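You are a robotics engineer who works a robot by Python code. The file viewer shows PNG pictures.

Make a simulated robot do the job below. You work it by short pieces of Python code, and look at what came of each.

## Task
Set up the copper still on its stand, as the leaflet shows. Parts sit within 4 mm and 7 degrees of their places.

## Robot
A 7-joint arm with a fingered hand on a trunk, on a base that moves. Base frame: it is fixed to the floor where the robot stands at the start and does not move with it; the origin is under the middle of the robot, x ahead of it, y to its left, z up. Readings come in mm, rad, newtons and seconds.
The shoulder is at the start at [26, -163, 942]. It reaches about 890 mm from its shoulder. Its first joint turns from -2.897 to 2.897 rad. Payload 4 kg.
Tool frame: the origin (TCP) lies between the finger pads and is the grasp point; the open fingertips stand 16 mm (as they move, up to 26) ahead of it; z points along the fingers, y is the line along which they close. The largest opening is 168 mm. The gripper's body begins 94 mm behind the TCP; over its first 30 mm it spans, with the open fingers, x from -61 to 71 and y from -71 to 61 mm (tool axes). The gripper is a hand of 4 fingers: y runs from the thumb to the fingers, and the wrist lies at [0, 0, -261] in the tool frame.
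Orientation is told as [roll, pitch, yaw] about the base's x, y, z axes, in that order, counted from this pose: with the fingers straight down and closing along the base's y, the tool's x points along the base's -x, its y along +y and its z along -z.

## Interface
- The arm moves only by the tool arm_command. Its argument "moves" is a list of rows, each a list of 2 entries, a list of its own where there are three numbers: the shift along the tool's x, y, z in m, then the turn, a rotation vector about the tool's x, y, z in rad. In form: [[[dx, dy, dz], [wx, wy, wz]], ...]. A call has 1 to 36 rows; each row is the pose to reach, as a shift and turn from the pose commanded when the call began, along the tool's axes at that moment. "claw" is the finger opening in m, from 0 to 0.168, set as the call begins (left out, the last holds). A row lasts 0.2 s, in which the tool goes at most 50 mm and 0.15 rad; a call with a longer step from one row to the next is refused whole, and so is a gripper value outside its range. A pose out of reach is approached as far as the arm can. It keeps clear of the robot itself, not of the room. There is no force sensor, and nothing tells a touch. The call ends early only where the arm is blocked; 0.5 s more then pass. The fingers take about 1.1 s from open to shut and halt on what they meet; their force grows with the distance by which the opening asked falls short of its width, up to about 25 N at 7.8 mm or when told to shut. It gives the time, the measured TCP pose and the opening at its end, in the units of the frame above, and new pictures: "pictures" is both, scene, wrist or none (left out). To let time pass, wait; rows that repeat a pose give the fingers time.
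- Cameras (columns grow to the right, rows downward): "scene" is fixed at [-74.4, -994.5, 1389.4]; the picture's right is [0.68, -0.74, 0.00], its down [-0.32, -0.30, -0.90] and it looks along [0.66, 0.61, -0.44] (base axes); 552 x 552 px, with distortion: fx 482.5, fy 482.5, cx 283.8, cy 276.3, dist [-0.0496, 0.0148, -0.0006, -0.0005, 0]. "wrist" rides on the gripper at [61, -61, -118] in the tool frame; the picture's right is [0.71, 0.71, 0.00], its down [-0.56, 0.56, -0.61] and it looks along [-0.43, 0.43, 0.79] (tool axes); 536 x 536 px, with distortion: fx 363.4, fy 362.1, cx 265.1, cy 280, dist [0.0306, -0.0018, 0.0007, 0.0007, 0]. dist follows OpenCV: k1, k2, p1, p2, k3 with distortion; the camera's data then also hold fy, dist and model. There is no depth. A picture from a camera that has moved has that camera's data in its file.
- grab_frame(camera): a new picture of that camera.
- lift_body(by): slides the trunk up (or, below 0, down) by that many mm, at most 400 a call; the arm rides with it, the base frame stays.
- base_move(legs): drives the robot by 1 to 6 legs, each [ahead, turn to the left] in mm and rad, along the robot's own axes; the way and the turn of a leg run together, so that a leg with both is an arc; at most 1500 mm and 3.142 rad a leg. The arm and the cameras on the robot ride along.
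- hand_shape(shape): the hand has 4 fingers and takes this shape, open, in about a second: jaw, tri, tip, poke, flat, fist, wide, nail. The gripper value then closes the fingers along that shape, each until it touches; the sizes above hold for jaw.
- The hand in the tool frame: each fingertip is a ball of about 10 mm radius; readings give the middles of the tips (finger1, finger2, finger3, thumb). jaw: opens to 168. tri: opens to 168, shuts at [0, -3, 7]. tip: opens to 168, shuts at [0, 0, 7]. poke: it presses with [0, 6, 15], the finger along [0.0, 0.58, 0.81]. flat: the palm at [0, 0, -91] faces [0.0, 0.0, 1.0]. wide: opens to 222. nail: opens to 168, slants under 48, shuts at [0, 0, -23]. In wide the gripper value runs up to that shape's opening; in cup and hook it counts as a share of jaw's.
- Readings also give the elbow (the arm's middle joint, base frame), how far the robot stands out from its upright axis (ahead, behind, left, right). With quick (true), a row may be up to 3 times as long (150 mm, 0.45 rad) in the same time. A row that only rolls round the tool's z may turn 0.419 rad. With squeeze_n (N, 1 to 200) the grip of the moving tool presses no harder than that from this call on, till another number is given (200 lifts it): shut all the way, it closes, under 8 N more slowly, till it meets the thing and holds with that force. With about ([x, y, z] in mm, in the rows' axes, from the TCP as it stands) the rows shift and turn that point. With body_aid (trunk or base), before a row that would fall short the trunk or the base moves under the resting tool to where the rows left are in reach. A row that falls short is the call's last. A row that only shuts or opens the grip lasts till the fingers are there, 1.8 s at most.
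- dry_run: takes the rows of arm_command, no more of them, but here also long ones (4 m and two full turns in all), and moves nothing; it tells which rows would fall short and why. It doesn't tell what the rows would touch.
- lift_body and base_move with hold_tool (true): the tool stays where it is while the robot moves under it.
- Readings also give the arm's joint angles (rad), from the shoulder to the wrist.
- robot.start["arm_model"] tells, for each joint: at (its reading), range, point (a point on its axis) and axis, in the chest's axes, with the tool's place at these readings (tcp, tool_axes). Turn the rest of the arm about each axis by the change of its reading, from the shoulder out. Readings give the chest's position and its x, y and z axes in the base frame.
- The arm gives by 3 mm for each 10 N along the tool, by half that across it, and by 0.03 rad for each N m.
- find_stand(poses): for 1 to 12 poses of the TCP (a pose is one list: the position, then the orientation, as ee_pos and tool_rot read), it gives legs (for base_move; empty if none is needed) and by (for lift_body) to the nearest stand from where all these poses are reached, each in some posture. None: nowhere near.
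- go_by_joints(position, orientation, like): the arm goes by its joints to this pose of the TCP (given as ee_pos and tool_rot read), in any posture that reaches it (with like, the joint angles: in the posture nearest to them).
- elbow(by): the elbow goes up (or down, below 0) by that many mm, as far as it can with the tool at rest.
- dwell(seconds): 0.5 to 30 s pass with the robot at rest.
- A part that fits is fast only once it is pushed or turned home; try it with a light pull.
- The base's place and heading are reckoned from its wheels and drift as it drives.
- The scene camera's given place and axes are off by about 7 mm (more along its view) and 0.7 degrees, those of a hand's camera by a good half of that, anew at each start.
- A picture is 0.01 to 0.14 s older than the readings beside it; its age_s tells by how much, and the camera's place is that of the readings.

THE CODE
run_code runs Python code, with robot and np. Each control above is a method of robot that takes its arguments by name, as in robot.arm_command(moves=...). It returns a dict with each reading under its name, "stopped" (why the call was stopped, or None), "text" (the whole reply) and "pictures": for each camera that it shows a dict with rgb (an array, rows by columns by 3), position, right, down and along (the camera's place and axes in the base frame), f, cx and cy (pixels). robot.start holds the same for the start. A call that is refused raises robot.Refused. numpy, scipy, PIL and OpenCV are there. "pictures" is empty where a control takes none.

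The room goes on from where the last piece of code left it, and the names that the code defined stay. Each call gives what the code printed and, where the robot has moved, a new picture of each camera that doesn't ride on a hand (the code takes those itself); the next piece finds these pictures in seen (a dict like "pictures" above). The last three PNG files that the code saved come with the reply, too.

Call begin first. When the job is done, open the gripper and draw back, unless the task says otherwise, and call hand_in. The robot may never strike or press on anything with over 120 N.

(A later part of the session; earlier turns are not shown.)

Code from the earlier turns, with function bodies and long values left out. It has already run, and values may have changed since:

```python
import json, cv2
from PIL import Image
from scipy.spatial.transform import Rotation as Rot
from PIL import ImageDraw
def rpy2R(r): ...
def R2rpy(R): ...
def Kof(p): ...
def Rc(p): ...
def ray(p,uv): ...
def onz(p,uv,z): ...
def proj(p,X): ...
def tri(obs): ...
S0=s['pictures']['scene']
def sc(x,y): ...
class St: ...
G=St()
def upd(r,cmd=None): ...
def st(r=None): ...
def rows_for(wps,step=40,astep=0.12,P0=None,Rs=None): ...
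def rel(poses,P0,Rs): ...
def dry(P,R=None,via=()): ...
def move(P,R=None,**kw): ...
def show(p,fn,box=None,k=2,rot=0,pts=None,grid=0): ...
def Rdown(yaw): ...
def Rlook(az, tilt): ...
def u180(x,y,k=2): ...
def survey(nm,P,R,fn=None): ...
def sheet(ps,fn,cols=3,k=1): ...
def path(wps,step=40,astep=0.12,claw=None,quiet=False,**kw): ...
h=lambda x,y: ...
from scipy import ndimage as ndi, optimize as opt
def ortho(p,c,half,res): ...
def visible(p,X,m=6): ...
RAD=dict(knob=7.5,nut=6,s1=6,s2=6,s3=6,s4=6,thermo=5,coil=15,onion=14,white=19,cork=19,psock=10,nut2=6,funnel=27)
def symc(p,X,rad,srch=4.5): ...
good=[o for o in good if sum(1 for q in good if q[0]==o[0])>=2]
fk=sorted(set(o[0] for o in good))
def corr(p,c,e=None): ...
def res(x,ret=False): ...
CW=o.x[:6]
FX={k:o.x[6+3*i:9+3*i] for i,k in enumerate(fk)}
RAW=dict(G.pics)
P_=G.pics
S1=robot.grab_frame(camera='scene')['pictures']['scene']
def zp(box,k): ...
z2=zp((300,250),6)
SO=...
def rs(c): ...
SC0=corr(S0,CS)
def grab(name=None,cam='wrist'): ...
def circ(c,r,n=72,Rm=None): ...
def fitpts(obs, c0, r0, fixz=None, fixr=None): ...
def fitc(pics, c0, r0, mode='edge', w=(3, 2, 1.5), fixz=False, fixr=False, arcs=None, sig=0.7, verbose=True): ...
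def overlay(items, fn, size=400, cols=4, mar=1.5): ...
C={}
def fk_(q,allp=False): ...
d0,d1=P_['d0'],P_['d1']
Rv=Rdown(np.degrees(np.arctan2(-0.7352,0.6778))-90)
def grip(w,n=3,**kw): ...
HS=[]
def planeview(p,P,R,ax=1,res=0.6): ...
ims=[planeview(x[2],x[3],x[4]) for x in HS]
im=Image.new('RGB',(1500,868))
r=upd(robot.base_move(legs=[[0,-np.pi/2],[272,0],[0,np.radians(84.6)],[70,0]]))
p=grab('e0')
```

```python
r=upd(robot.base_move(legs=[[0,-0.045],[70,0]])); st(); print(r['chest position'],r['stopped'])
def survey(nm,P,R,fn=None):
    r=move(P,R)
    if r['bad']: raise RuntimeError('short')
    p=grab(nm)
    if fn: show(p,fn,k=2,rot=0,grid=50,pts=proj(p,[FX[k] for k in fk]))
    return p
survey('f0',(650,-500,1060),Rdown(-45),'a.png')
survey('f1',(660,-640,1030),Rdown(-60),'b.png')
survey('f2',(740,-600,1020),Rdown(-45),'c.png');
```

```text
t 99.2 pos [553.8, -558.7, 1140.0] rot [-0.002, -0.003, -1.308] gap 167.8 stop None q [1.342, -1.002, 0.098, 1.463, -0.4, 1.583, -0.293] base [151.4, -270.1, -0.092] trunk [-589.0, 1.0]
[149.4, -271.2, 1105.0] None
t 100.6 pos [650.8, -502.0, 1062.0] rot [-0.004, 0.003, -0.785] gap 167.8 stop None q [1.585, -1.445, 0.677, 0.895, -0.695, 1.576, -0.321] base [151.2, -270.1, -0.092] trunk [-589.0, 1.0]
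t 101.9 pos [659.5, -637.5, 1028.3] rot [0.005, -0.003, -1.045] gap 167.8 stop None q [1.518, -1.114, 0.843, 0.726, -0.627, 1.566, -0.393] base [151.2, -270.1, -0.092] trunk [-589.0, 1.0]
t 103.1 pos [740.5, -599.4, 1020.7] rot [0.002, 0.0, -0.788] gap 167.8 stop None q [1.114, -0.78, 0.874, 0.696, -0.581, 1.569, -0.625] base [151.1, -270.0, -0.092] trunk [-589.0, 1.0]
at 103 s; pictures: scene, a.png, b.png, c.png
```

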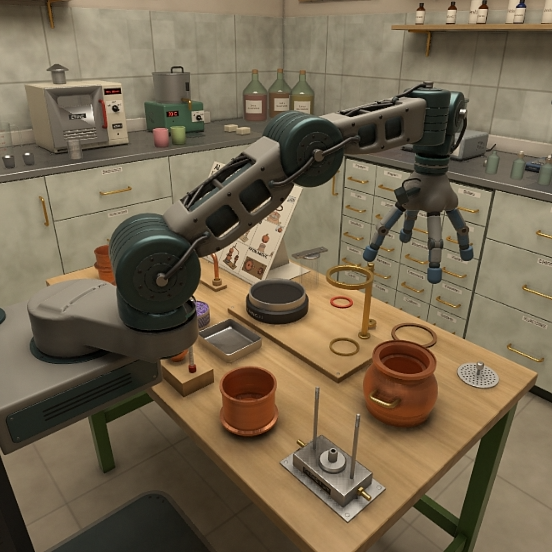

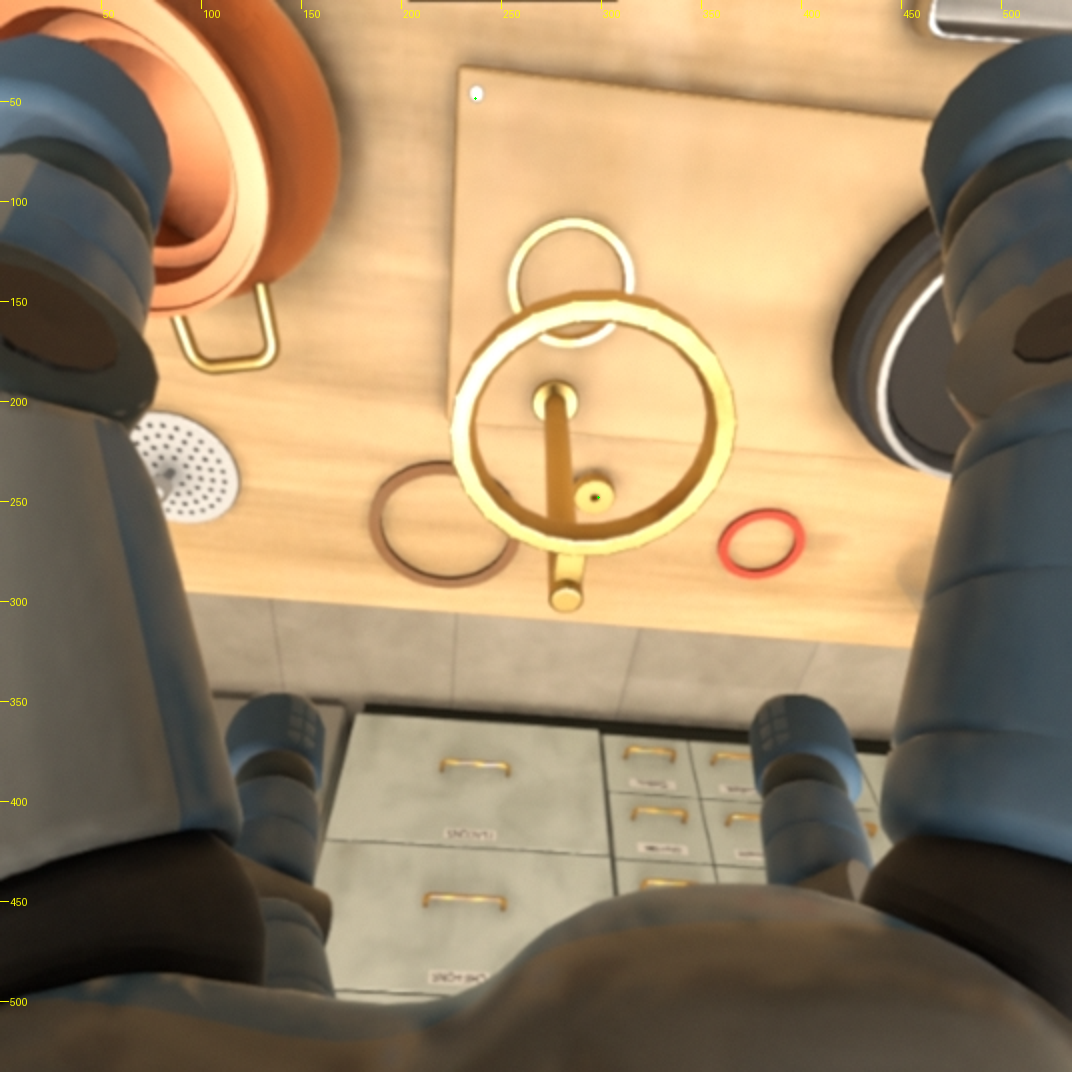

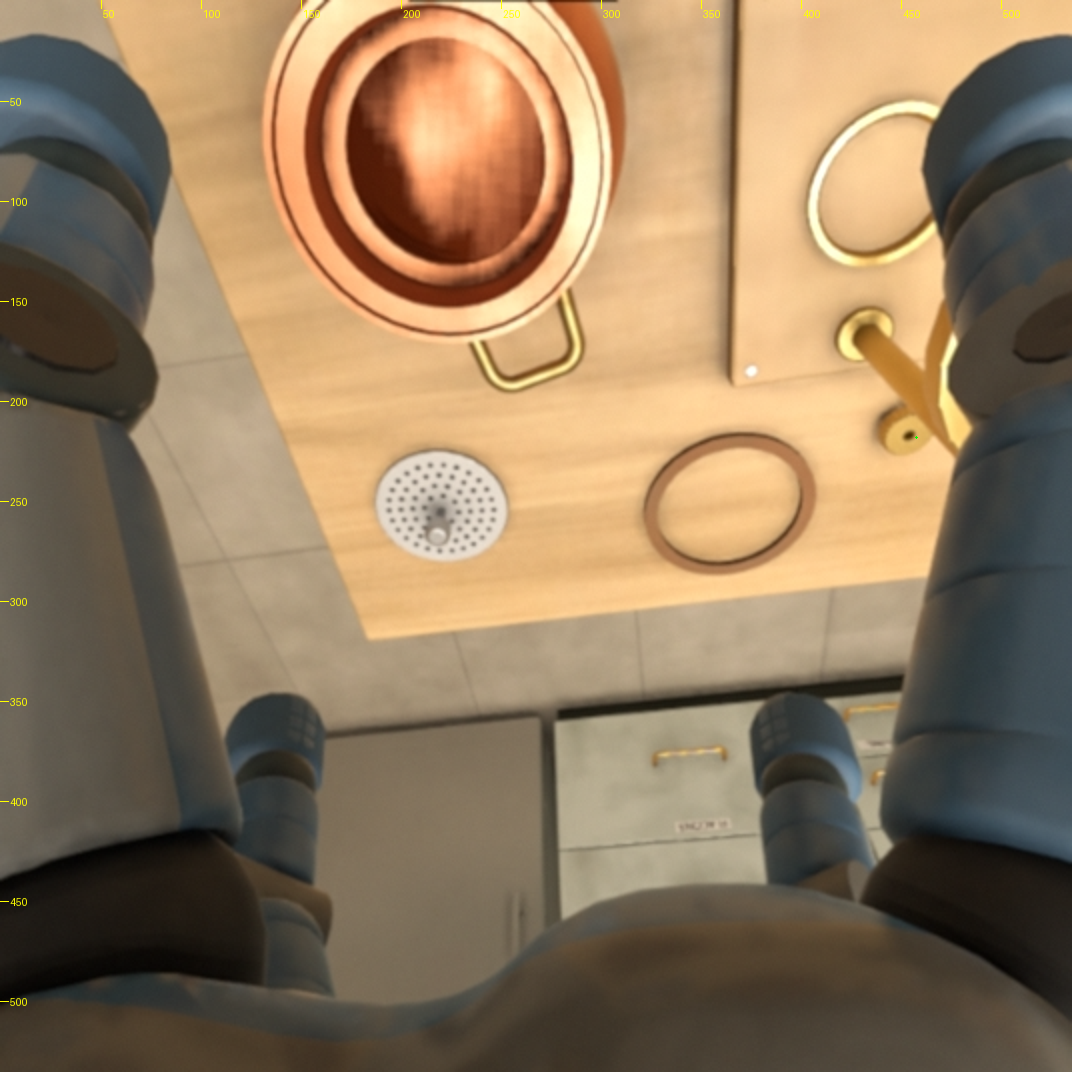

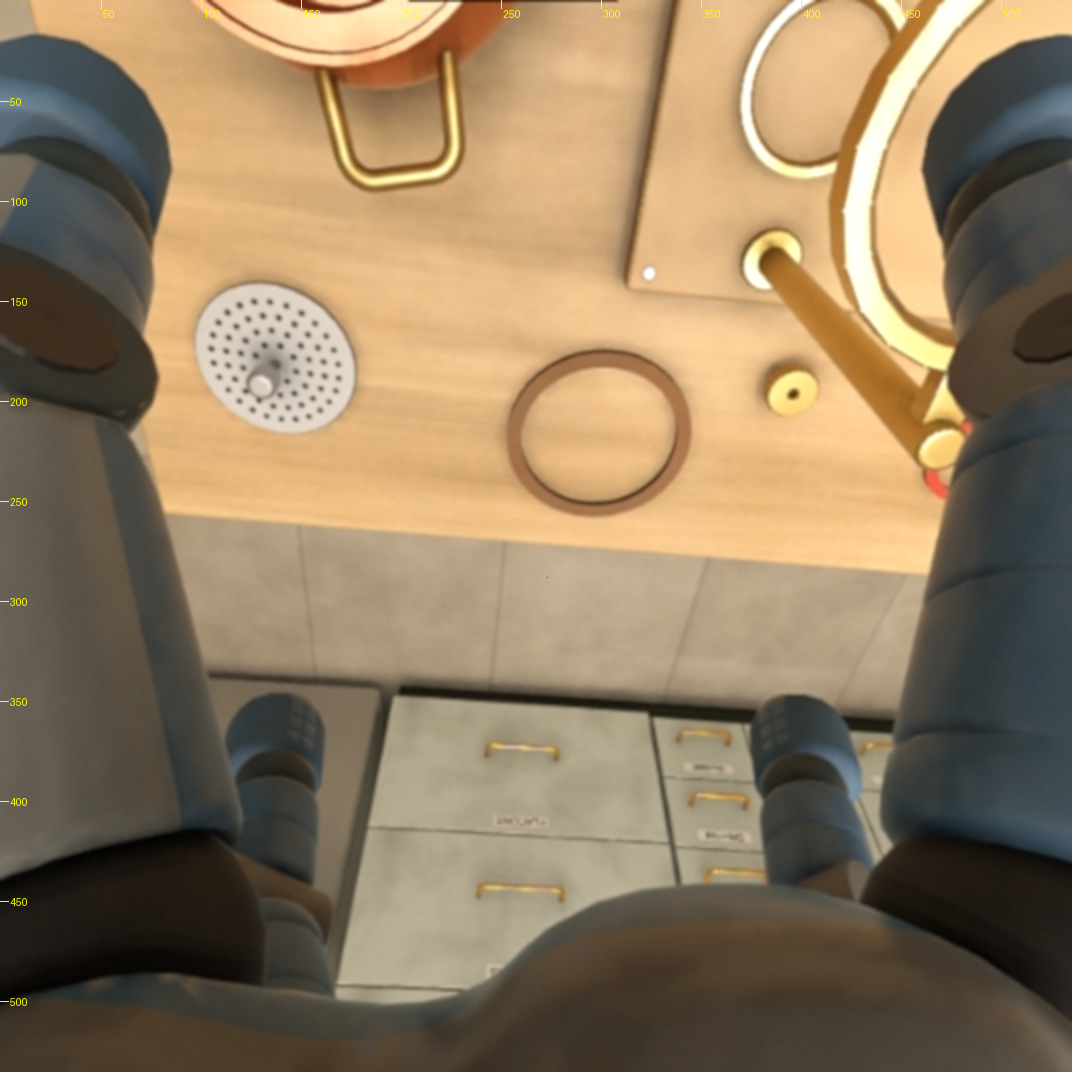

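```python
def dwell(t=0.5): return upd(robot.dwell(seconds=t))
move((660,-640,1030),Rdown(-60))
for i in range(3):
    p=grab(); Y,c=symc(p,FX['nut2'],6); print(G.r['time'],G.mP,G.r['tool_rot'],p['position'],p['age_s'],Y,c); dwell()
def survey(nm,P,R,fn=None,**kw):
    r=move(P,R,quiet=True,**kw)
    if r['bad']: raise RuntimeError('short')
    dwell(); p=grab(nm)
    if fn: show(p,fn,k=2,rot=0,grid=50,pts=proj(p,[FX[k] for k in fk]))
    return p
survey('f1',(660,-640,1030),Rdown(-60))
survey('f3',(600,-640,1030),Rdown(-45))
survey('f4',(620,-620,1030),Rdown(-135))
survey('f5',(660,-640,1030),Rdown(-225))
survey('f6',(680,-520,1040),Rdown(-280))
survey('f7',(690,-400,1050),Rdown(-150))
survey('f8',(680,-280,1030),Rdown(-90))
survey('f9',(720,-260,1030),Rdown(-200))
survey('f10',(660,-280,1000),Rdown(-30)); st()
sheet([G.pics['f%d'%i] for i in range(3,11)],'a.png')
```

```text
t 104.2 pos [662.7, -639.5, 1028.7] rot [0.0, -0.006, -1.05] gap 167.8 stop None q [1.494, -1.086, 0.848, 0.716, -0.637, 1.576, -0.382] base [151.3, -270.1, -0.092] trunk [-589.0, 1.0]
104.2 [ 662.7 -639.5 1028.7] [0.0, -0.006, -1.05] [ 578.645 -619.122 1147.163] 0.025 [ 822.441 -462.115  781.148] 0.010853469468311788
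104.7 [ 660.6 -640.2 1028. ] [-0.002, -0.005, -1.05] [ 577.646 -619.522 1146.563] 0.037 [ 821.135 -463.09   781.148] 0.009922268955032945
105.2 [ 660.5 -640.4 1028. ] [-0.002, -0.005, -1.05] [ 577.447 -619.722 1146.562] 0.048 [ 821.299 -462.923  781.148] 0.010275085742836922
t 135.9 pos [660.4, -279.7, 1000.6] rot [0.003, -0.001, -0.524] gap 167.8 stop None q [1.365, -1.813, 0.583, 1.255, -0.007, 1.302, -0.681] base [151.2, -270.1, -0.092] trunk [-589.0, 1.0]
at 136 s; pictures: scene, a.png
```

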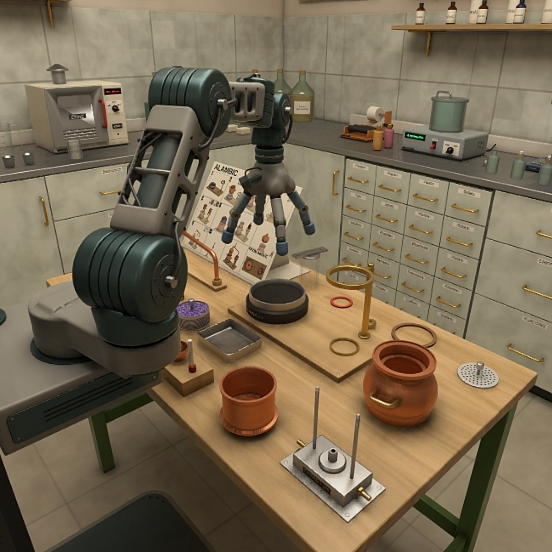

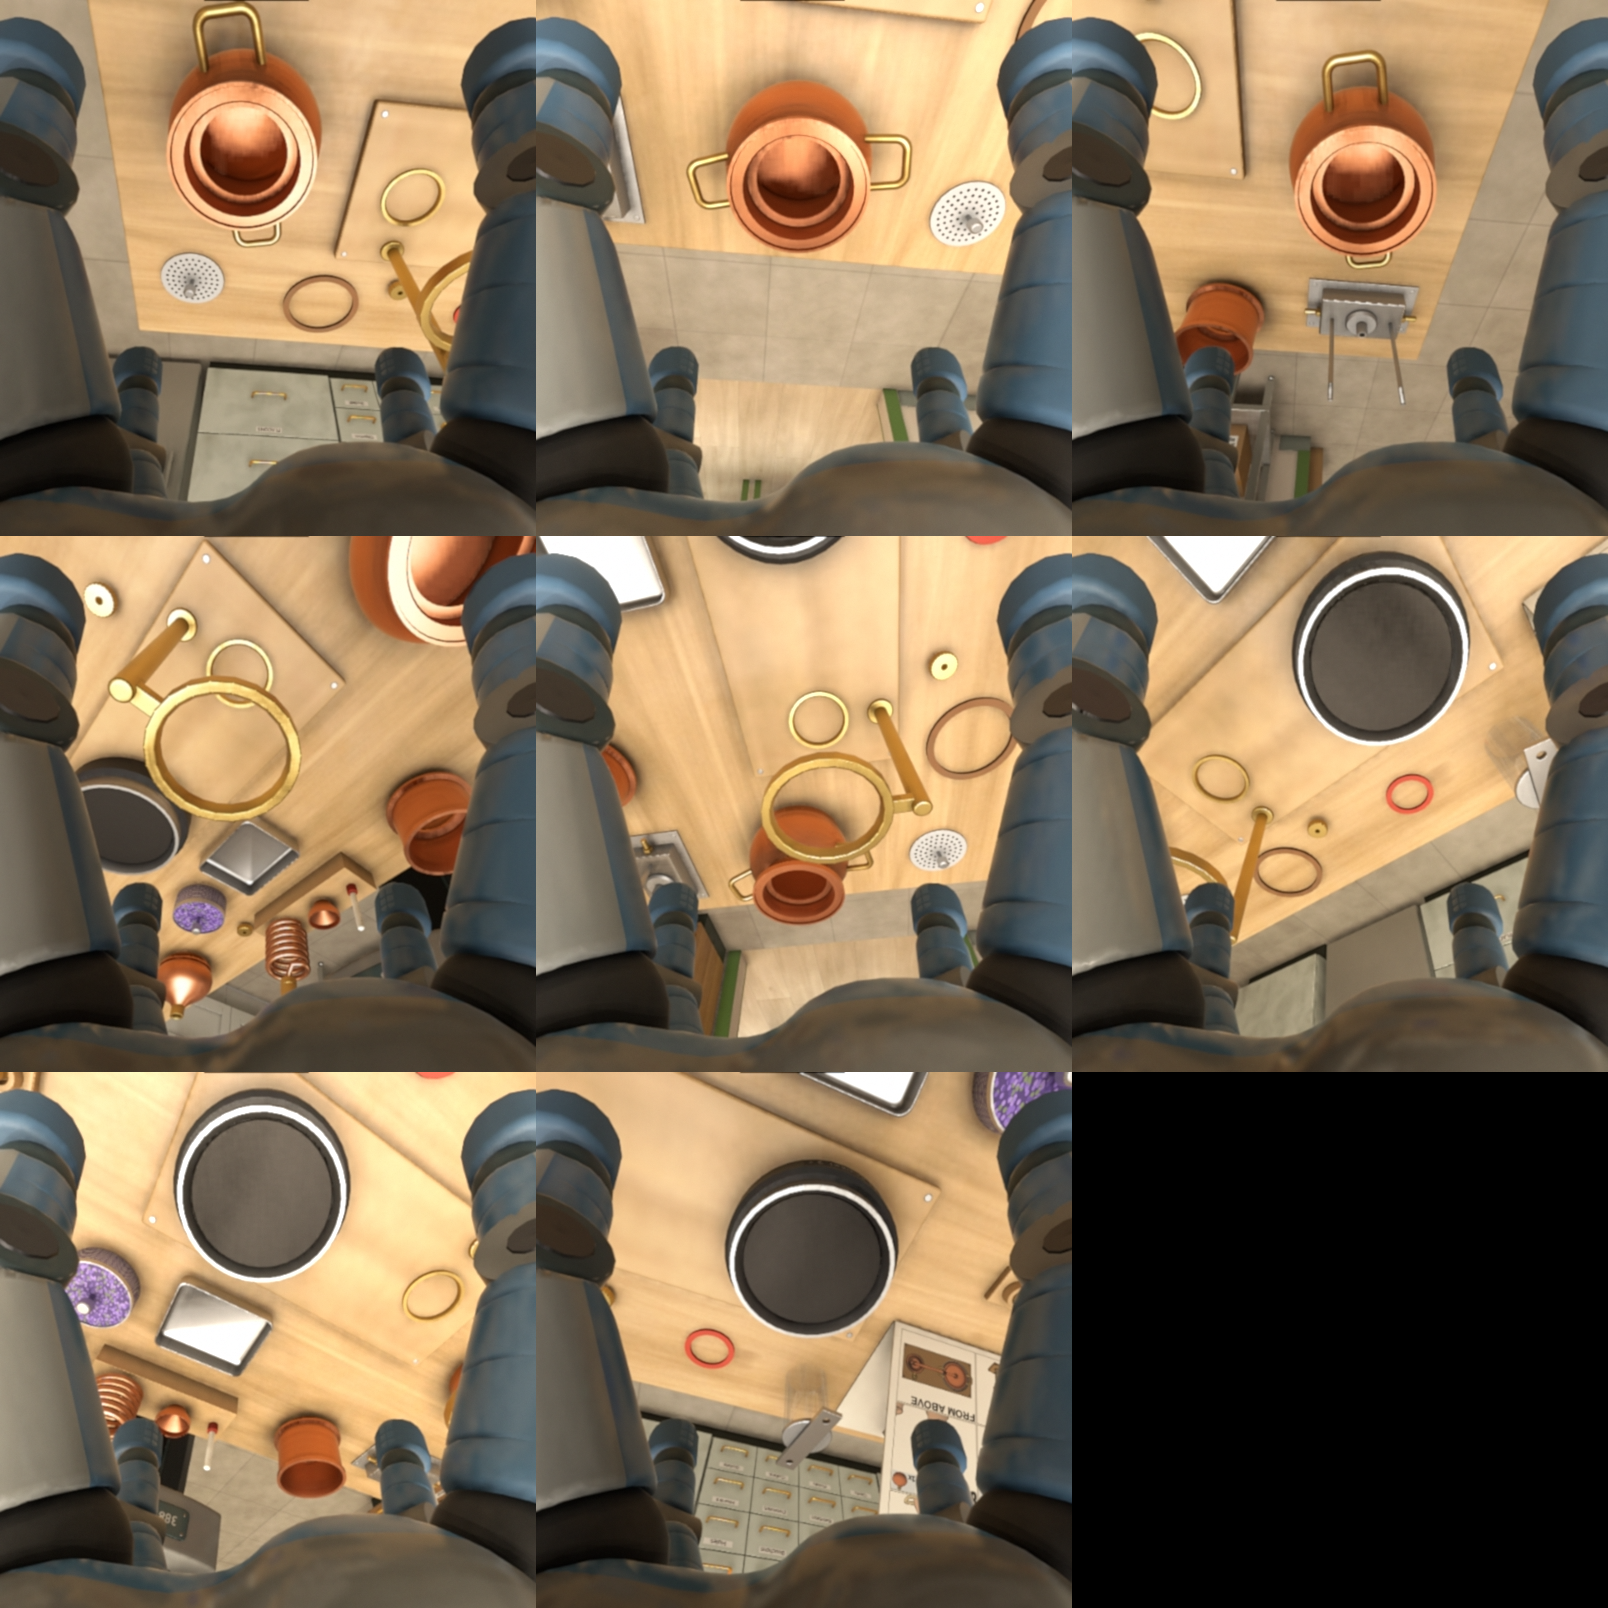

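```python
newn=['f%d'%i for i in range(0,11)]
F2=dict(FX); F2['s2']=np.array([798,-185,780.]); F2['s4']=np.array([762,-545,780.])
F2['post']=tri([(P_['f0'],h(566,600)),(P_['f2'],h(940,448)),(P_['f6'],(122,689-536)),(P_['f7'],(923-536,808-536))])[0]
F2['sknob']=tri([(P_['f1'],h(437,536)),(P_['f2'],h(260,385)),(P_['f4'],(976-536,227))])[0]
F2['lring']=tri([(P_['f0'],h(571,282)),(P_['f3'],(413,197)),(P_['f7'],(818-536,719-536))])[0]
F2['red']=np.array([870.3,-339.5,768])
print(F2)
RAD.update(post=7,sknob=7,lring=34,red=31)
for n in newn:   # back to raw
    p=G.pics[n]; M=Rc(p)@Rot.from_rotvec(CW[:3]).as_matrix().T; q=dict(p); q['position']=p['position']-M@CW[3:]; q['right'],q['down'],q['along']=M.T; RAW[n]=q
OB2=[];names=newn+['b5','b6','b9','c1','c2','c8']
keys=['s1','s2','s3','s4','nut2','post','sknob','lring','red','knob','thermo','nut']
im=Image.new('RGB',(80*len(names),80*len(keys))); d=ImageDraw.Draw(im)
for i,k in enumerate(keys):
    for j,nm in enumerate(names):
        p=G.pics[nm]
        if not visible(p,F2[k]) or any(o_[0]==k and o_[1]==nm for o_ in good): continue
        Y,c=symc(p,F2[k],RAD[k],srch=5.5); OB2.append((k,nm,proj(p,Y)[0],c))
        im.paste(Image.fromarray(ortho(p,Y,RAD[k]*1.3,RAD[k]*1.3/39)),(80*j,80*i)); d.text((80*j,80*i),'%s %.2f'%(nm,c),fill=(0,0,255)); d.ellipse((80*j+38,80*i+38,80*j+40,80*i+40),fill=(0,255,0))
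im.save('a.png')
```

```text
{'coil': array([ 406.516, -188.905,  908.185]), 'funnel': array([ 398.704, -270.53 ,  825.759]), 'knob': array([ 540.372, -136.876,  827.935]), 'nut': array([ 440.801, -115.876,  777.558]), 'nut2': array([ 824.017, -458.746,  781.148]), 'onion': array([469.086,  53.358, 857.894]), 'psock': array([721.539, 128.771, 903.63 ]), 's1': array([ 639.01 , -171.199,  780.102]), 's3': array([ 604.409, -529.32 ,  780.851]), 'thermo': array([ 393.337, -328.201,  869.879]), 'white': array([611.909,  77.737, 830.068]), 's2': array([ 798., -185.,  780.]), 's4': array([ 762., -545.,  780.]), 'post': array([ 753.84 , -488.729,  962.45 ]), 'sknob': array([ 813.069, -739.126,  792.021]), 'lring': array([ 686.435, -481.047,  780.651]), 'red': array([ 870.3, -339.5,  768. ])}
at 136 s; pictures: a.png
```

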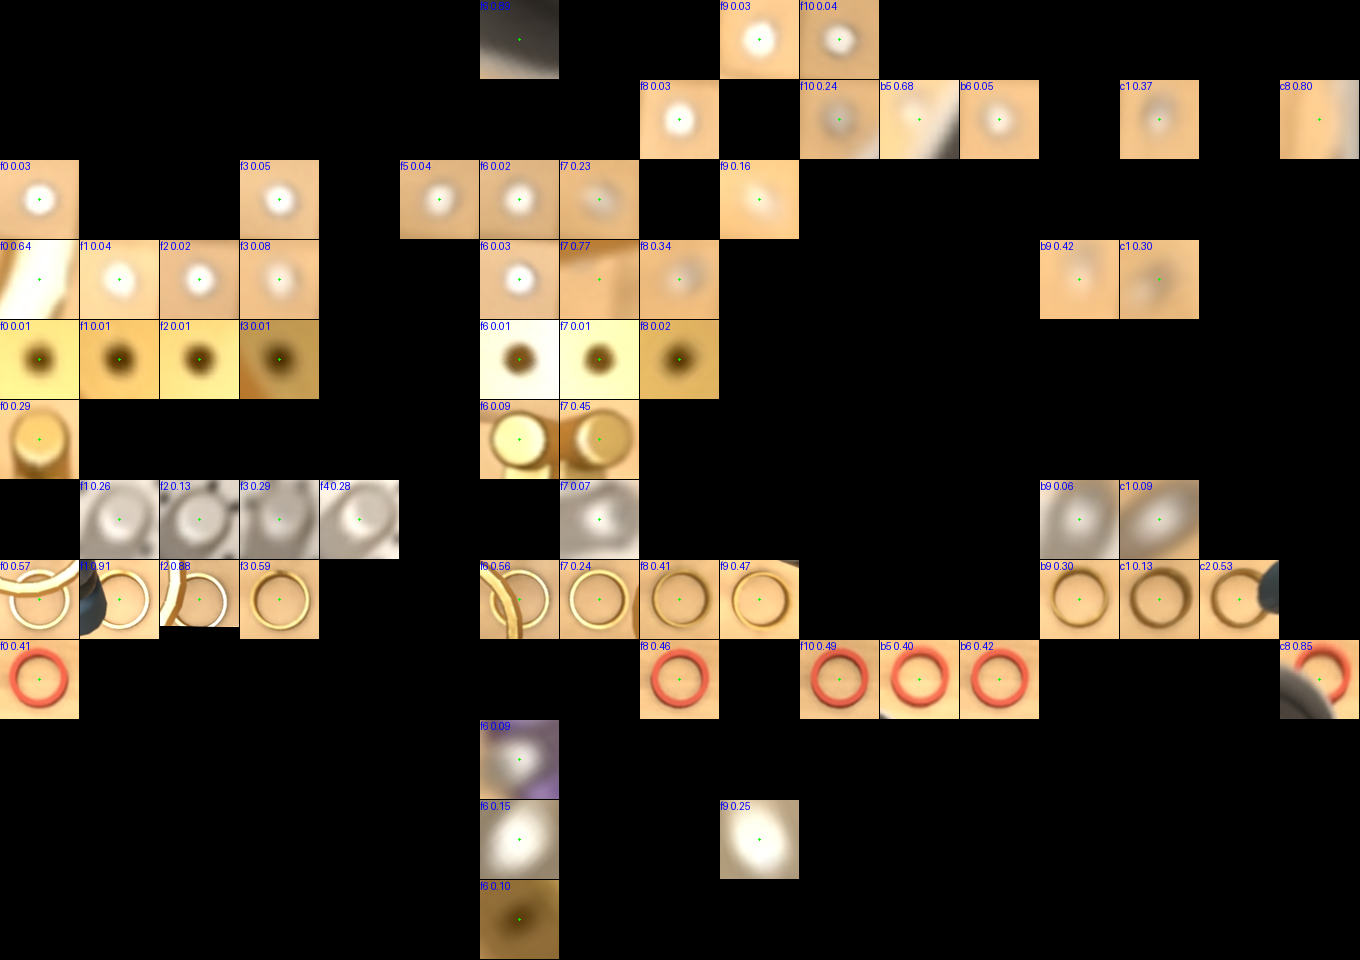

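```python
g2=[o_ for o_ in OB2 if (o_[3]<0.3 and o_[0] not in('sknob','post','lring')) or (o_[0]=='red' and o_[3]<.5) or (o_[0]=='lring' and o_[1] in('f3','f7','f8','b9','c1'))]
good2=good+g2
fk=sorted(set(o_[0] for o_ in good2)); pk=sorted(set(o_[1] for o_ in good2))
PIV=np.array([650,-350,0.])
def shift(p,b):
    q=dict(p); M=Rot.from_rotvec([0,0,b[2]]).as_matrix(); q['position']=M@(p['position']-PIV)+PIV+[b[0],b[1],0]
    for k in('right','down','along'): q[k]=M@p[k]
    return q
def camof(n,c,b,e):
    q=corr(RAW[n],c,e); return q if n[0]=='f' else shift(q,b)
def res2(x,ret=False):
    c=x[:6];b=x[6:9];X=x[9:9+3*len(fk)].reshape(-1,3);E=x[9+3*len(fk):].reshape(-1,6)
    cams={n:camof(n,c,b,E[i]) for i,n in enumerate(pk)}
    r=np.array([proj(cams[n],X[fk.index(k)])[0]-uv for k,n,uv,_ in good2])
    if ret: return r
    return np.concatenate([r.ravel()/0.25,(E/np.array([.0012]*3+[.6]*3)).ravel(),c/np.array([.007]*3+[4]*3)])
x0=np.concatenate([CW,np.zeros(3),np.array([F2[k] for k in fk]).ravel(),np.zeros(6*len(pk))])
o=opt.least_squares(res2,x0,loss='soft_l1',x_scale='jac',max_nfev=30)
CW=o.x[:6];B1=o.x[6:9]; print(CW[:3]*1000,CW[3:],'base shift',B1,'rms',res2(o.x,True).std())
print('sd',np.sqrt(np.diag(np.linalg.inv(o.jac.T@o.jac)))[:9]*[1000,1000,1000,1,1,1,1,1,1000])
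FX={k:o.x[9+3*i:12+3*i] for i,k in enumerate(fk)}
for k in fk: print(k,FX[k])
Eo=o.x[9+3*len(fk):].reshape(-1,6)
for i,n in enumerate(pk):
    if n[0]=='f': print(n,Eo[i]*[1000,1000,1000,1,1,1])
for n in RAW: G.pics[n]=camof(n,CW,B1,Eo[pk.index(n)] if n in pk else None)
SO['lring']=z2(267,579);SO['red']=z2(249,313)
extra=[(z2(105,824),[('b9',h(370,362)),('f5',(1330-1072,398))]),(z2(349,989),[('b9',h(179,390)),('f5',(1403-1072,402))]),(z2(1082,682),[('f2',h(260,385)),('f4',(976-536,227))]),(z2(426,84),[('f0',h(566,600)),('f6',(122,689-536))])]
o2=opt.least_squares(rs,np.zeros(6),x_scale='jac'); CS=o2.x; print(CS[:3]*1000,CS[3:]); print((o2.fun[:-6].reshape(-1,2)*.4).T)
SC0=corr(S0,CS); SC1=corr(S1,CS)
for uv,ob in extra: print(tri([(SC0,uv)]+[(P_[n],u) for n,u in ob]))
```

```text
[-1.034  3.053 -4.202] [-2.202  1.813 -0.57 ] base shift [-2.943  0.538 -0.001] rms 0.22889433195753897
sd [0.87  0.988 1.079 0.327 0.977 1.284 0.598 0.587 1.063]
coil [ 403.561 -188.081  909.   ]
funnel [ 395.604 -269.709  826.323]
knob [ 537.553 -136.099  828.054]
lring [ 686.261 -481.285  781.284]
nut [ 437.846 -114.935  777.854]
nut2 [ 823.858 -460.789  778.253]
onion [465.932  54.279 859.562]
psock [718.016 129.301 904.636]
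red [ 870.137 -339.932  764.793]
s1 [ 636.346 -170.596  780.048]
s2 [ 795.002 -186.652  780.9  ]
s3 [ 601.255 -528.779  780.51 ]
s4 [ 760.751 -544.123  780.003]
thermo [ 390.232 -327.353  870.626]
white [608.394  78.5   831.477]
f0 [ 0.23   1.213  0.947 -0.141  0.344 -0.76 ]
f1 [ 0.612  0.931  0.221 -0.635  0.497 -0.158]
f10 [ 0.073  0.33  -0.168  0.009 -0.006 -0.256]
f2 [-0.332 -0.699 -0.283  0.319 -0.439  0.233]
f3 [-0.118 -0.041  0.505 -0.103  0.017 -0.059]
f5 [ 0.53  -0.565 -0.357  0.402  0.41  -0.032]
f6 [-0.063 -0.648 -0.449  0.425 -0.466  0.005]
f7 [-0.547  0.326 -0.103 -0.176 -0.208  0.175]
f8 [-1.788  1.214  0.433 -0.869 -0.279  0.506]
f9 [-0.774 -0.315 -1.053  0.464  0.145  0.411]
[  1.47    7.985 -10.266] [-3.841 -5.518 20.318]
[[-0.333  0.101 -0.041  0.32   0.524  0.038 -0.364  0.042 -0.062 -0.473 -0.483  0.015  0.236  0.44  -0.002  0.398]
 [ 0.45  -0.911 -0.429  0.635 -0.154 -0.086 -0.709  0.999 -0.223 -0.471  0.238  0.238  0.397  0.615 -0.088 -0.106]]
(array([ 401.111, -629.678,  918.295]), array([0.68 , 0.578, 0.558]))
(array([ 393.397, -709.372,  918.206]), array([1.017, 0.88 , 0.943]))
(array([ 811.188, -736.461,  796.536]), array([0.179, 0.802, 0.875]))
(array([ 753.903, -488.508,  962.365]), array([0.864, 0.877, 0.627]))
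at 136 s; pictures: none, as the robot has not moved
```

```python
PP=lambda *n:[P_[k] for k in n]
C['hot']=fitc(PP('f8','f9','f10','b6','b5'),(708,-258,832),68,'ridge',w=(4,2,2))
C['hot_in']=fitc(PP('f8','f9','f10','b6'),C['hot'][:3],66,'out+',w=(2,1.5))
C['hot_floor']=fitc(PP('f8','f9','f10','b6'),(708,-258,815),62,'out-',w=(4,3,2,1.5))
C['pot_lip']=fitc(PP('f1','f3','f4','f5'),(612,-659,875),52,'dark',w=(5,3,2,1.5))
C['pot_in']=fitc(PP('f1','f3','f4','f5'),C['pot_lip'][:3],43,'out+',w=(3,2,1.5))
C['pot_ledge']=fitc(PP('f1','f3','f4','f5'),C['pot_lip'][:3]-[0,0,22],34,'out+',w=(4,3,2,1.5))
C['uring']=fitc(PP('f0','f6','f7'),(684,-482,954),43,'ridge',w=(5,3,3))
C['lring']=fitc(PP('f0','f1','f2','f6','f7'),FX['lring'],28,'ridge',w=(3,2))
C['gasket']=fitc(PP('f1','f2','f3','f7'),(857,-562,768),53,'out+',w=(4,3,2))
C['gasket_in']=fitc(PP('f1','f2','f3','f7'),C['gasket'][:3],45,'out-',w=(3,2))
C['sieve']=fitc(PP('f1','f2','f3','f4'),(811,-737,768),41,'edge',w=(4,3,2))
overlay([(P_['f8'],[C['hot_in'],C['hot_floor']]),(P_['f10'],[C['hot_in'],C['hot_floor']]),(SC0,[C['hot_in'],C['hot_floor']]),(P_['f3'],[C['pot_lip'],C['pot_in'],C['pot_ledge']]),(P_['f5'],[C['pot_lip'],C['pot_in'],C['pot_ledge']]),(SC0,[C['pot_lip'],C['pot_in'],C['pot_ledge']]),(P_['f0'],[C['uring']]),(P_['f7'],[C['uring']]),(SC0,[C['uring']]),(P_['f7'],[C['lring']]),(P_['f2'],[C['gasket'],C['gasket_in']]),(P_['f2'],[C['sieve']])],'a.png',mar=1.3)
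```

```text
circle [ 708.142 -258.366  832.28    68.149] n [90, 90, 90, 90, 90] mad 0.25
circle [ 708.129 -258.376  831.494   65.888] n [90, 90, 90, 90] mad 0.24
circle [ 708.145 -258.392  819.923   59.826] n [90, 90, 90, 90] mad 0.02
circle [ 615.927 -659.521  874.742   54.082] n [72, 87, 53, 67] mad 0.25
circle [ 615.884 -659.605  872.216   44.927] n [85, 90, 62, 90] mad 0.31
circle [ 616.082 -659.351  851.548   35.456] n [90, 79, 72, 81] mad 0.26
circle [ 686.9   -481.698  955.712   45.791] n [90, 87, 87] mad 0.44
circle [ 686.304 -481.951  785.589   31.265] n [78, 61, 57, 78, 90] mad 0.09
circle [ 857.106 -561.816  766.275   54.008] n [90, 90, 90, 64] mad 0.25
circle [ 856.532 -561.772  766.204   43.037] n [90, 90, 90, 74] mad 0.22
circle [ 811.664 -736.55   766.937   41.029] n [90, 90, 85, 85] mad 0.33
at 136 s; pictures: a.png
```

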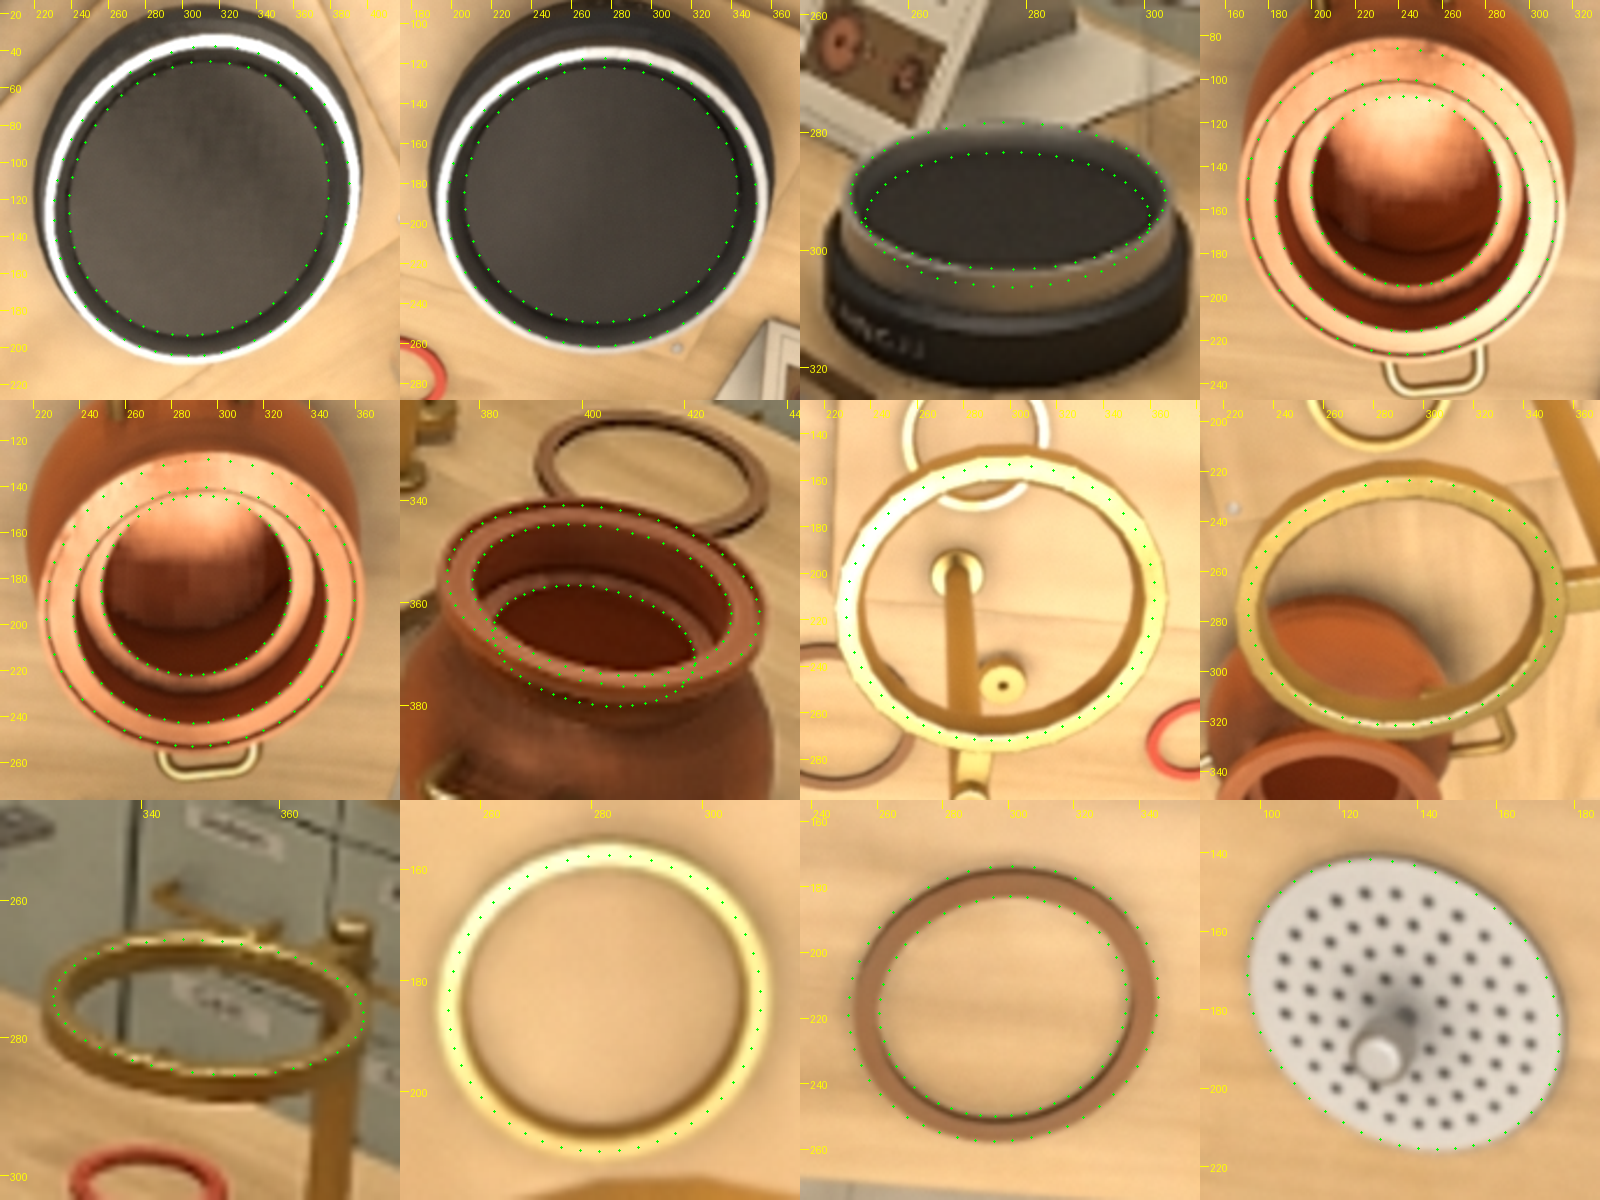

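```python
H1=tri([(P_['f3'],(226,9)),(P_['f4'],(695-536,184)),(P_['f5'],(1369-1072,264))]);H2=tri([(P_['f3'],(257,243)),(P_['f4'],(907-536,162)),(P_['f5'],(1353-1072,57))]);print(H1,H2)
d=H2[0]-H1[0];print(np.degrees(np.arctan2(d[1],d[0])),(H1[0]+H2[0])/2)
def orthoim(p,c,half,res,g=10):
    im=Image.fromarray(ortho(p,c,half,res));d=ImageDraw.Draw(im);n=im.width//2
    for a in range(-int(half//g),int(half//g)+1):
        for b in range(-int(half//g),int(half//g)+1):
            u,v=n+a*g/res,n+b*g/res; d.point((u,v),fill=(0,255,0)); 
            if a==0 or b==0: d.ellipse((u-1,v-1,u+1,v+1),fill=(0,0,255))
    return im
def tile(ims,fn,cols=3):
    w=max(i.width for i in ims);hh=max(i.height for i in ims);im=Image.new('RGB',(w*min(cols,len(ims)),hh*((len(ims)+cols-1)//cols)))
    for i,q in enumerate(ims): im.paste(q,(w*(i%cols),hh*(i//cols)))
    im.save(fn)
zc=(H1[0][2]+H2[0][2])/2
tile([orthoim(P_[n],(616,-659.5,zc),110,.42) for n in('f3','f4','f5')],'a.png')
def sideim(p,c,hw,z0,z1,res=.3,g=10):
    d=np.array(c[:2])-p['position'][:2]; d/=np.linalg.norm(d); rt=np.array([d[1],-d[0],0])
    a=np.arange(-hw,hw,res);b=np.arange(z1,z0,-res)
    pts=np.array([c[0],c[1],0])+a[None,:,None]*rt+b[:,None,None]*np.array([0,0,1.])
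    uv=proj(p,pts.reshape(-1,3)).reshape(len(b),len(a),2).astype(np.float32)
    im=Image.fromarray(cv2.remap(p['rgb'],uv[...,0],uv[...,1],cv2.INTER_CUBIC)); dr=ImageDraw.Draw(im)
    for z in range(int(z0//g+1)*g,int(z1),g):
        v=(z1-z)/res; dr.text((0,v-5),str(z),fill=(255,255,0))
        for x in range(-int(hw//g)*g,int(hw),g):
            u=(x+hw)/res
            if x==0: dr.ellipse((u-1,v-1,u+1,v+1),fill=(0,0,255))
            else: dr.rectangle((u,v,u+1,v+1),fill=(0,255,0))
    return im
tile([sideim(SC0,(616,-659.5),95,720,920,.35),sideim(P_['c2'],(616,-659.5),95,720,920,.35),sideim(P_['f7'],(616,-659.5),95,720,920,.35)],'b.png')
```

```text
(array([ 522.714, -670.248,  836.451]), array([1.177, 0.947, 0.762])) (array([ 709.688, -648.924,  838.479]), array([0.625, 0.85 , 0.45 ]))
6.506226075201807 [ 616.201 -659.586  837.465]
at 136 s; pictures: a.png, b.png
```

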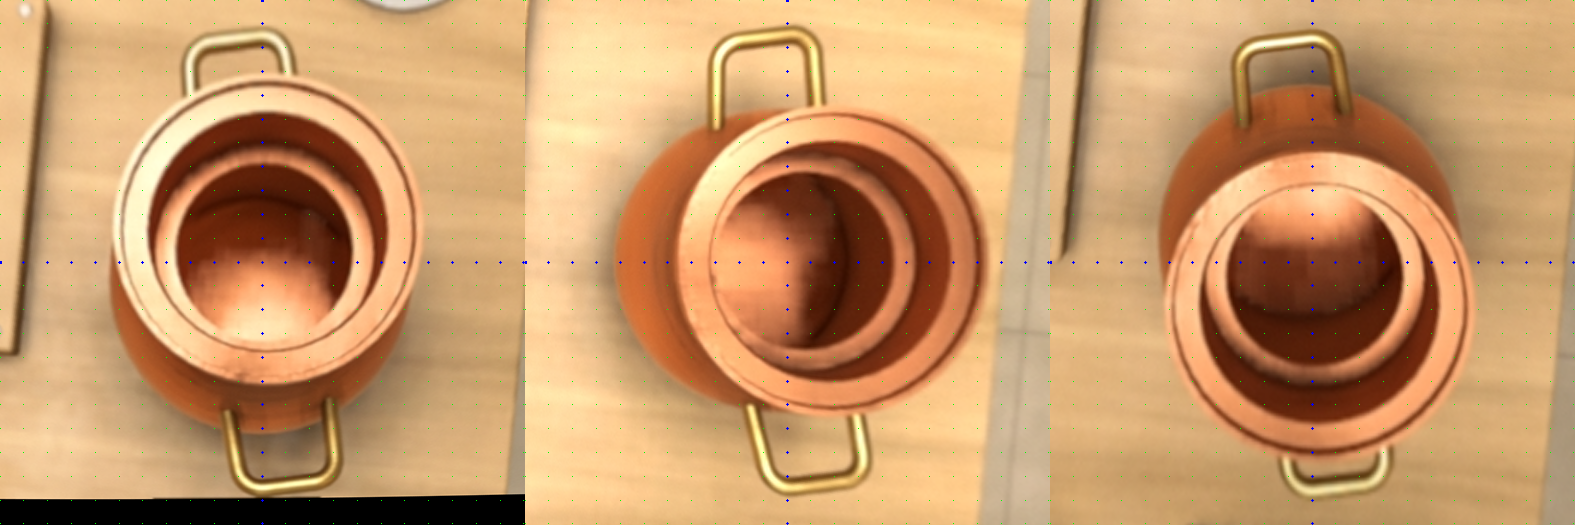

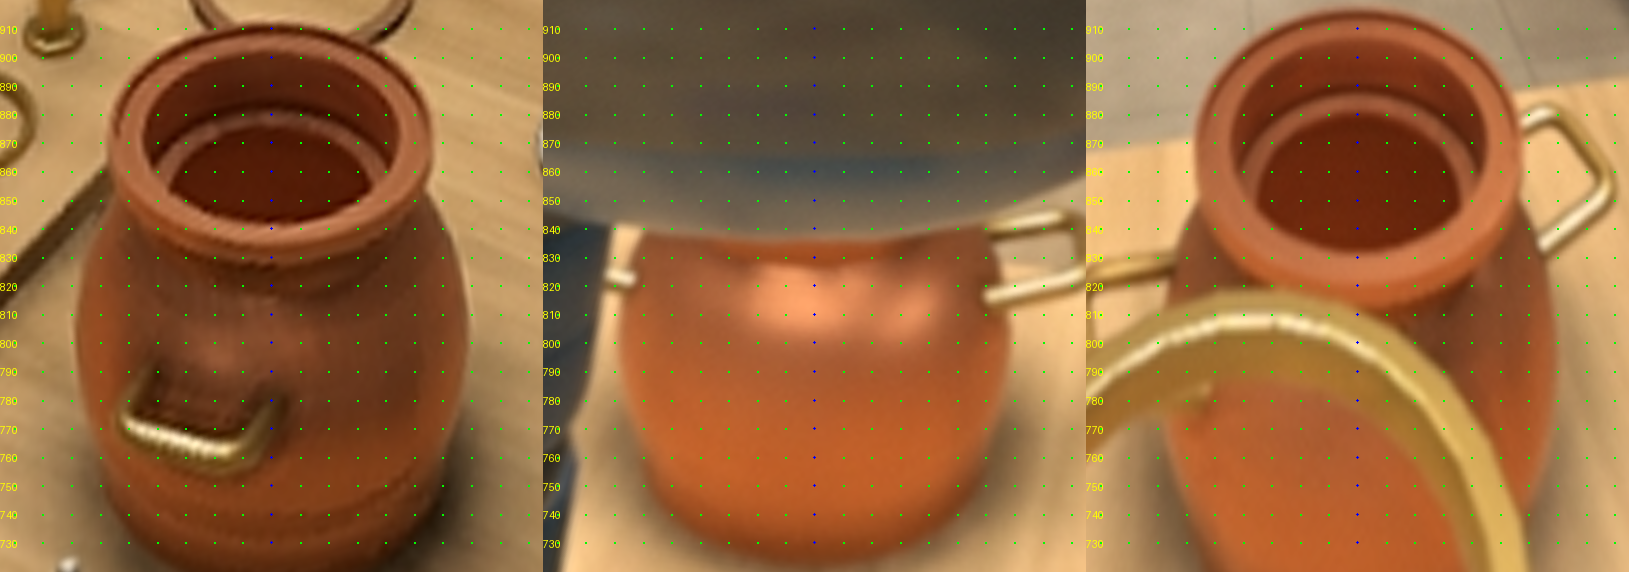

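```python
def err(P,R): return np.array(P,float)-G.mP, Rot.from_matrix(R@G.mR.T).as_rotvec()
def goto(P,R,tol=0.6,atol=0.004,n=3,quiet=False,**kw):
    P=np.array(P,float); r=move(P,R,quiet=True,**kw)
    if r['bad']: raise RuntimeError('short')
    dwell()
    for i in range(n):
        e,a=err(P,R)
        if np.linalg.norm(e)<tol and np.linalg.norm(a)<atol: break
        move(P,R,quiet=True); dwell()
    if not quiet: st()
def rmove(d,step=10,w=(0,0,0),rep=0,**kw):
    d=np.array(d,float); n=max(1,int(np.ceil(max(np.linalg.norm(d)/step,np.linalg.norm(w)/.1))))
    dt=G.mR.T@d/1000; wt=G.mR.T@np.array(w,float)
    rows=[[(dt*i/n).tolist(),(wt*i/n).tolist()] for i in range(1,n+1)]; rows+=[rows[-1]]*rep
    r=upd(robot.arm_command(moves=rows,**kw))
    if r['stopped']: print('STOPPED',r['stopped'])
    return r
def tipsW(): return G.mP+np.array(G.r['fingertips'])@G.mR.T
def look(fn='a.png',name=None,**kw):
    p=grab(name); kw.setdefault('k',1.5); kw.setdefault('grid',50); show(p,fn,**kw); return p
def scz(X,fn='b.png',hw=60,k=7,name=None,**kw):
    p=grab(name,'scene'); u,v=proj(p,X)[0].astype(int); show(p,fn,box=(u-hw,v-hw,u+hw,v+hw),k=k,grid=20,**kw); return p
POT=np.array([616.0,-659.5]); HOT=np.array([708.1,-258.4]); RING=np.array([686.5,-481.8])
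Rp=Rdown(-128.5)
path([((640,-350,1060),None),((*POT,1060),Rp)])
goto((*POT,930),Rp)
p=look(name='g0',pts=None); c=fitc([p],C['pot_in'][:3],C['pot_in'][3],'out+',fixz=True)
goto((*POT,869),Rp,step=15)
p=look(name='g1'); scz((*POT,860));
```

```text
t 140.1 pos [615.0, -660.1, 1059.7] rot [-0.003, -0.001, -2.242] gap 167.8 stop None q [1.56, -1.178, 0.635, 0.974, 0.03, 1.532, 0.169] base [151.2, -270.1, -0.092] trunk [-589.0, 1.0]
t 145.2 pos [616.4, -660.4, 930.5] rot [-0.002, 0.002, -2.241] gap 167.8 stop None q [1.651, -1.272, 0.78, 1.183, 0.002, 1.18, 0.201] base [151.2, -270.1, -0.092] trunk [-589.0, 1.0]
circle [ 616.708 -659.083  872.216   45.204] n [89] mad 0.02
t 150.2 pos [616.5, -657.8, 866.4] rot [0.006, -0.005, -2.249] gap 167.8 stop None q [1.662, -1.292, 0.869, 1.25, 0.014, 1.018, 0.208] base [151.2, -270.1, -0.092] trunk [-589.0, 1.0]
at 150 s; pictures: scene, a.png, b.png
```

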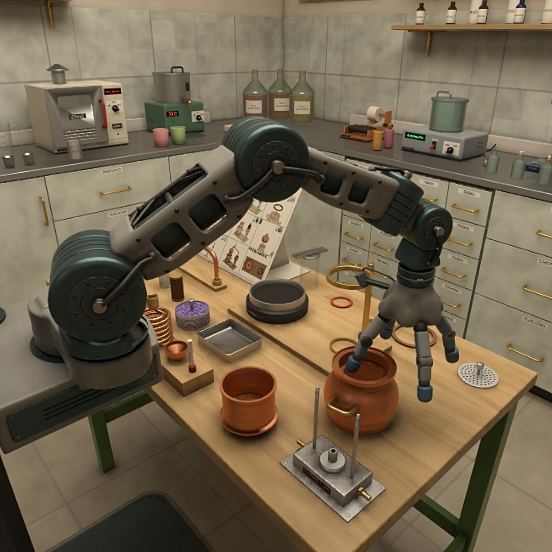

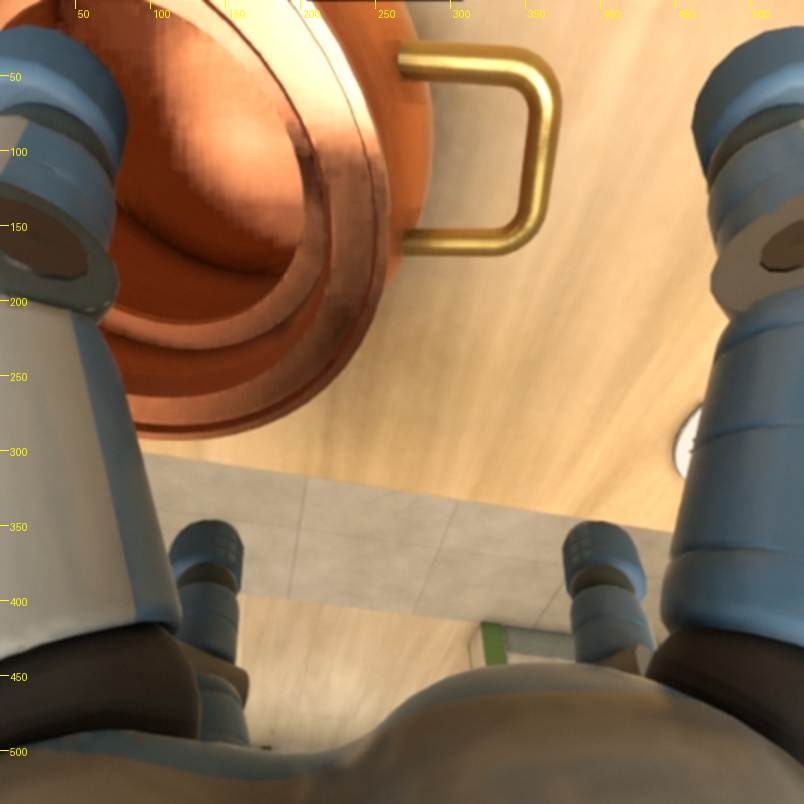

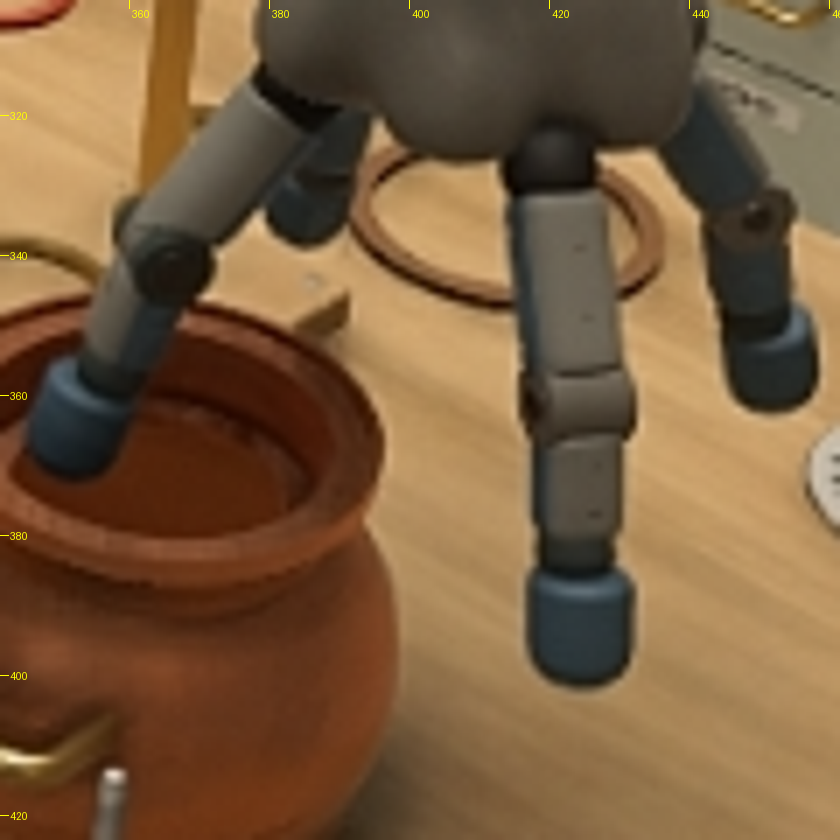

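```python
print(G.r['fingertips']); print(tipsW())
show(P_['g0'],'c.png',k=1.5)
rmove((0,0,150),step=15); dwell(); st()
look(name='g2'); scz((*POT,860),hw=100,k=4);
```

```text
[[93.2, 0.7, 6.5], [0.3, 92.4, 7.0], [-94.7, 0.0, 7.6], [0.0, -92.8, 7.3]]
[[ 675.528 -585.715  859.438]
 [ 688.651 -715.588  859.953]
 [ 557.098 -731.6    859.274]
 [ 544.247 -599.637  858.543]]
t 153.3 pos [616.8, -659.1, 1019.8] rot [0.006, -0.005, -2.249] gap 167.8 stop None q [1.543, -1.161, 0.62, 1.129, 0.038, 1.389, 0.169] base [151.2, -270.1, -0.092] trunk [-589.0, 1.0]
at 153 s; pictures: scene, c.png, a.png, b.png
```

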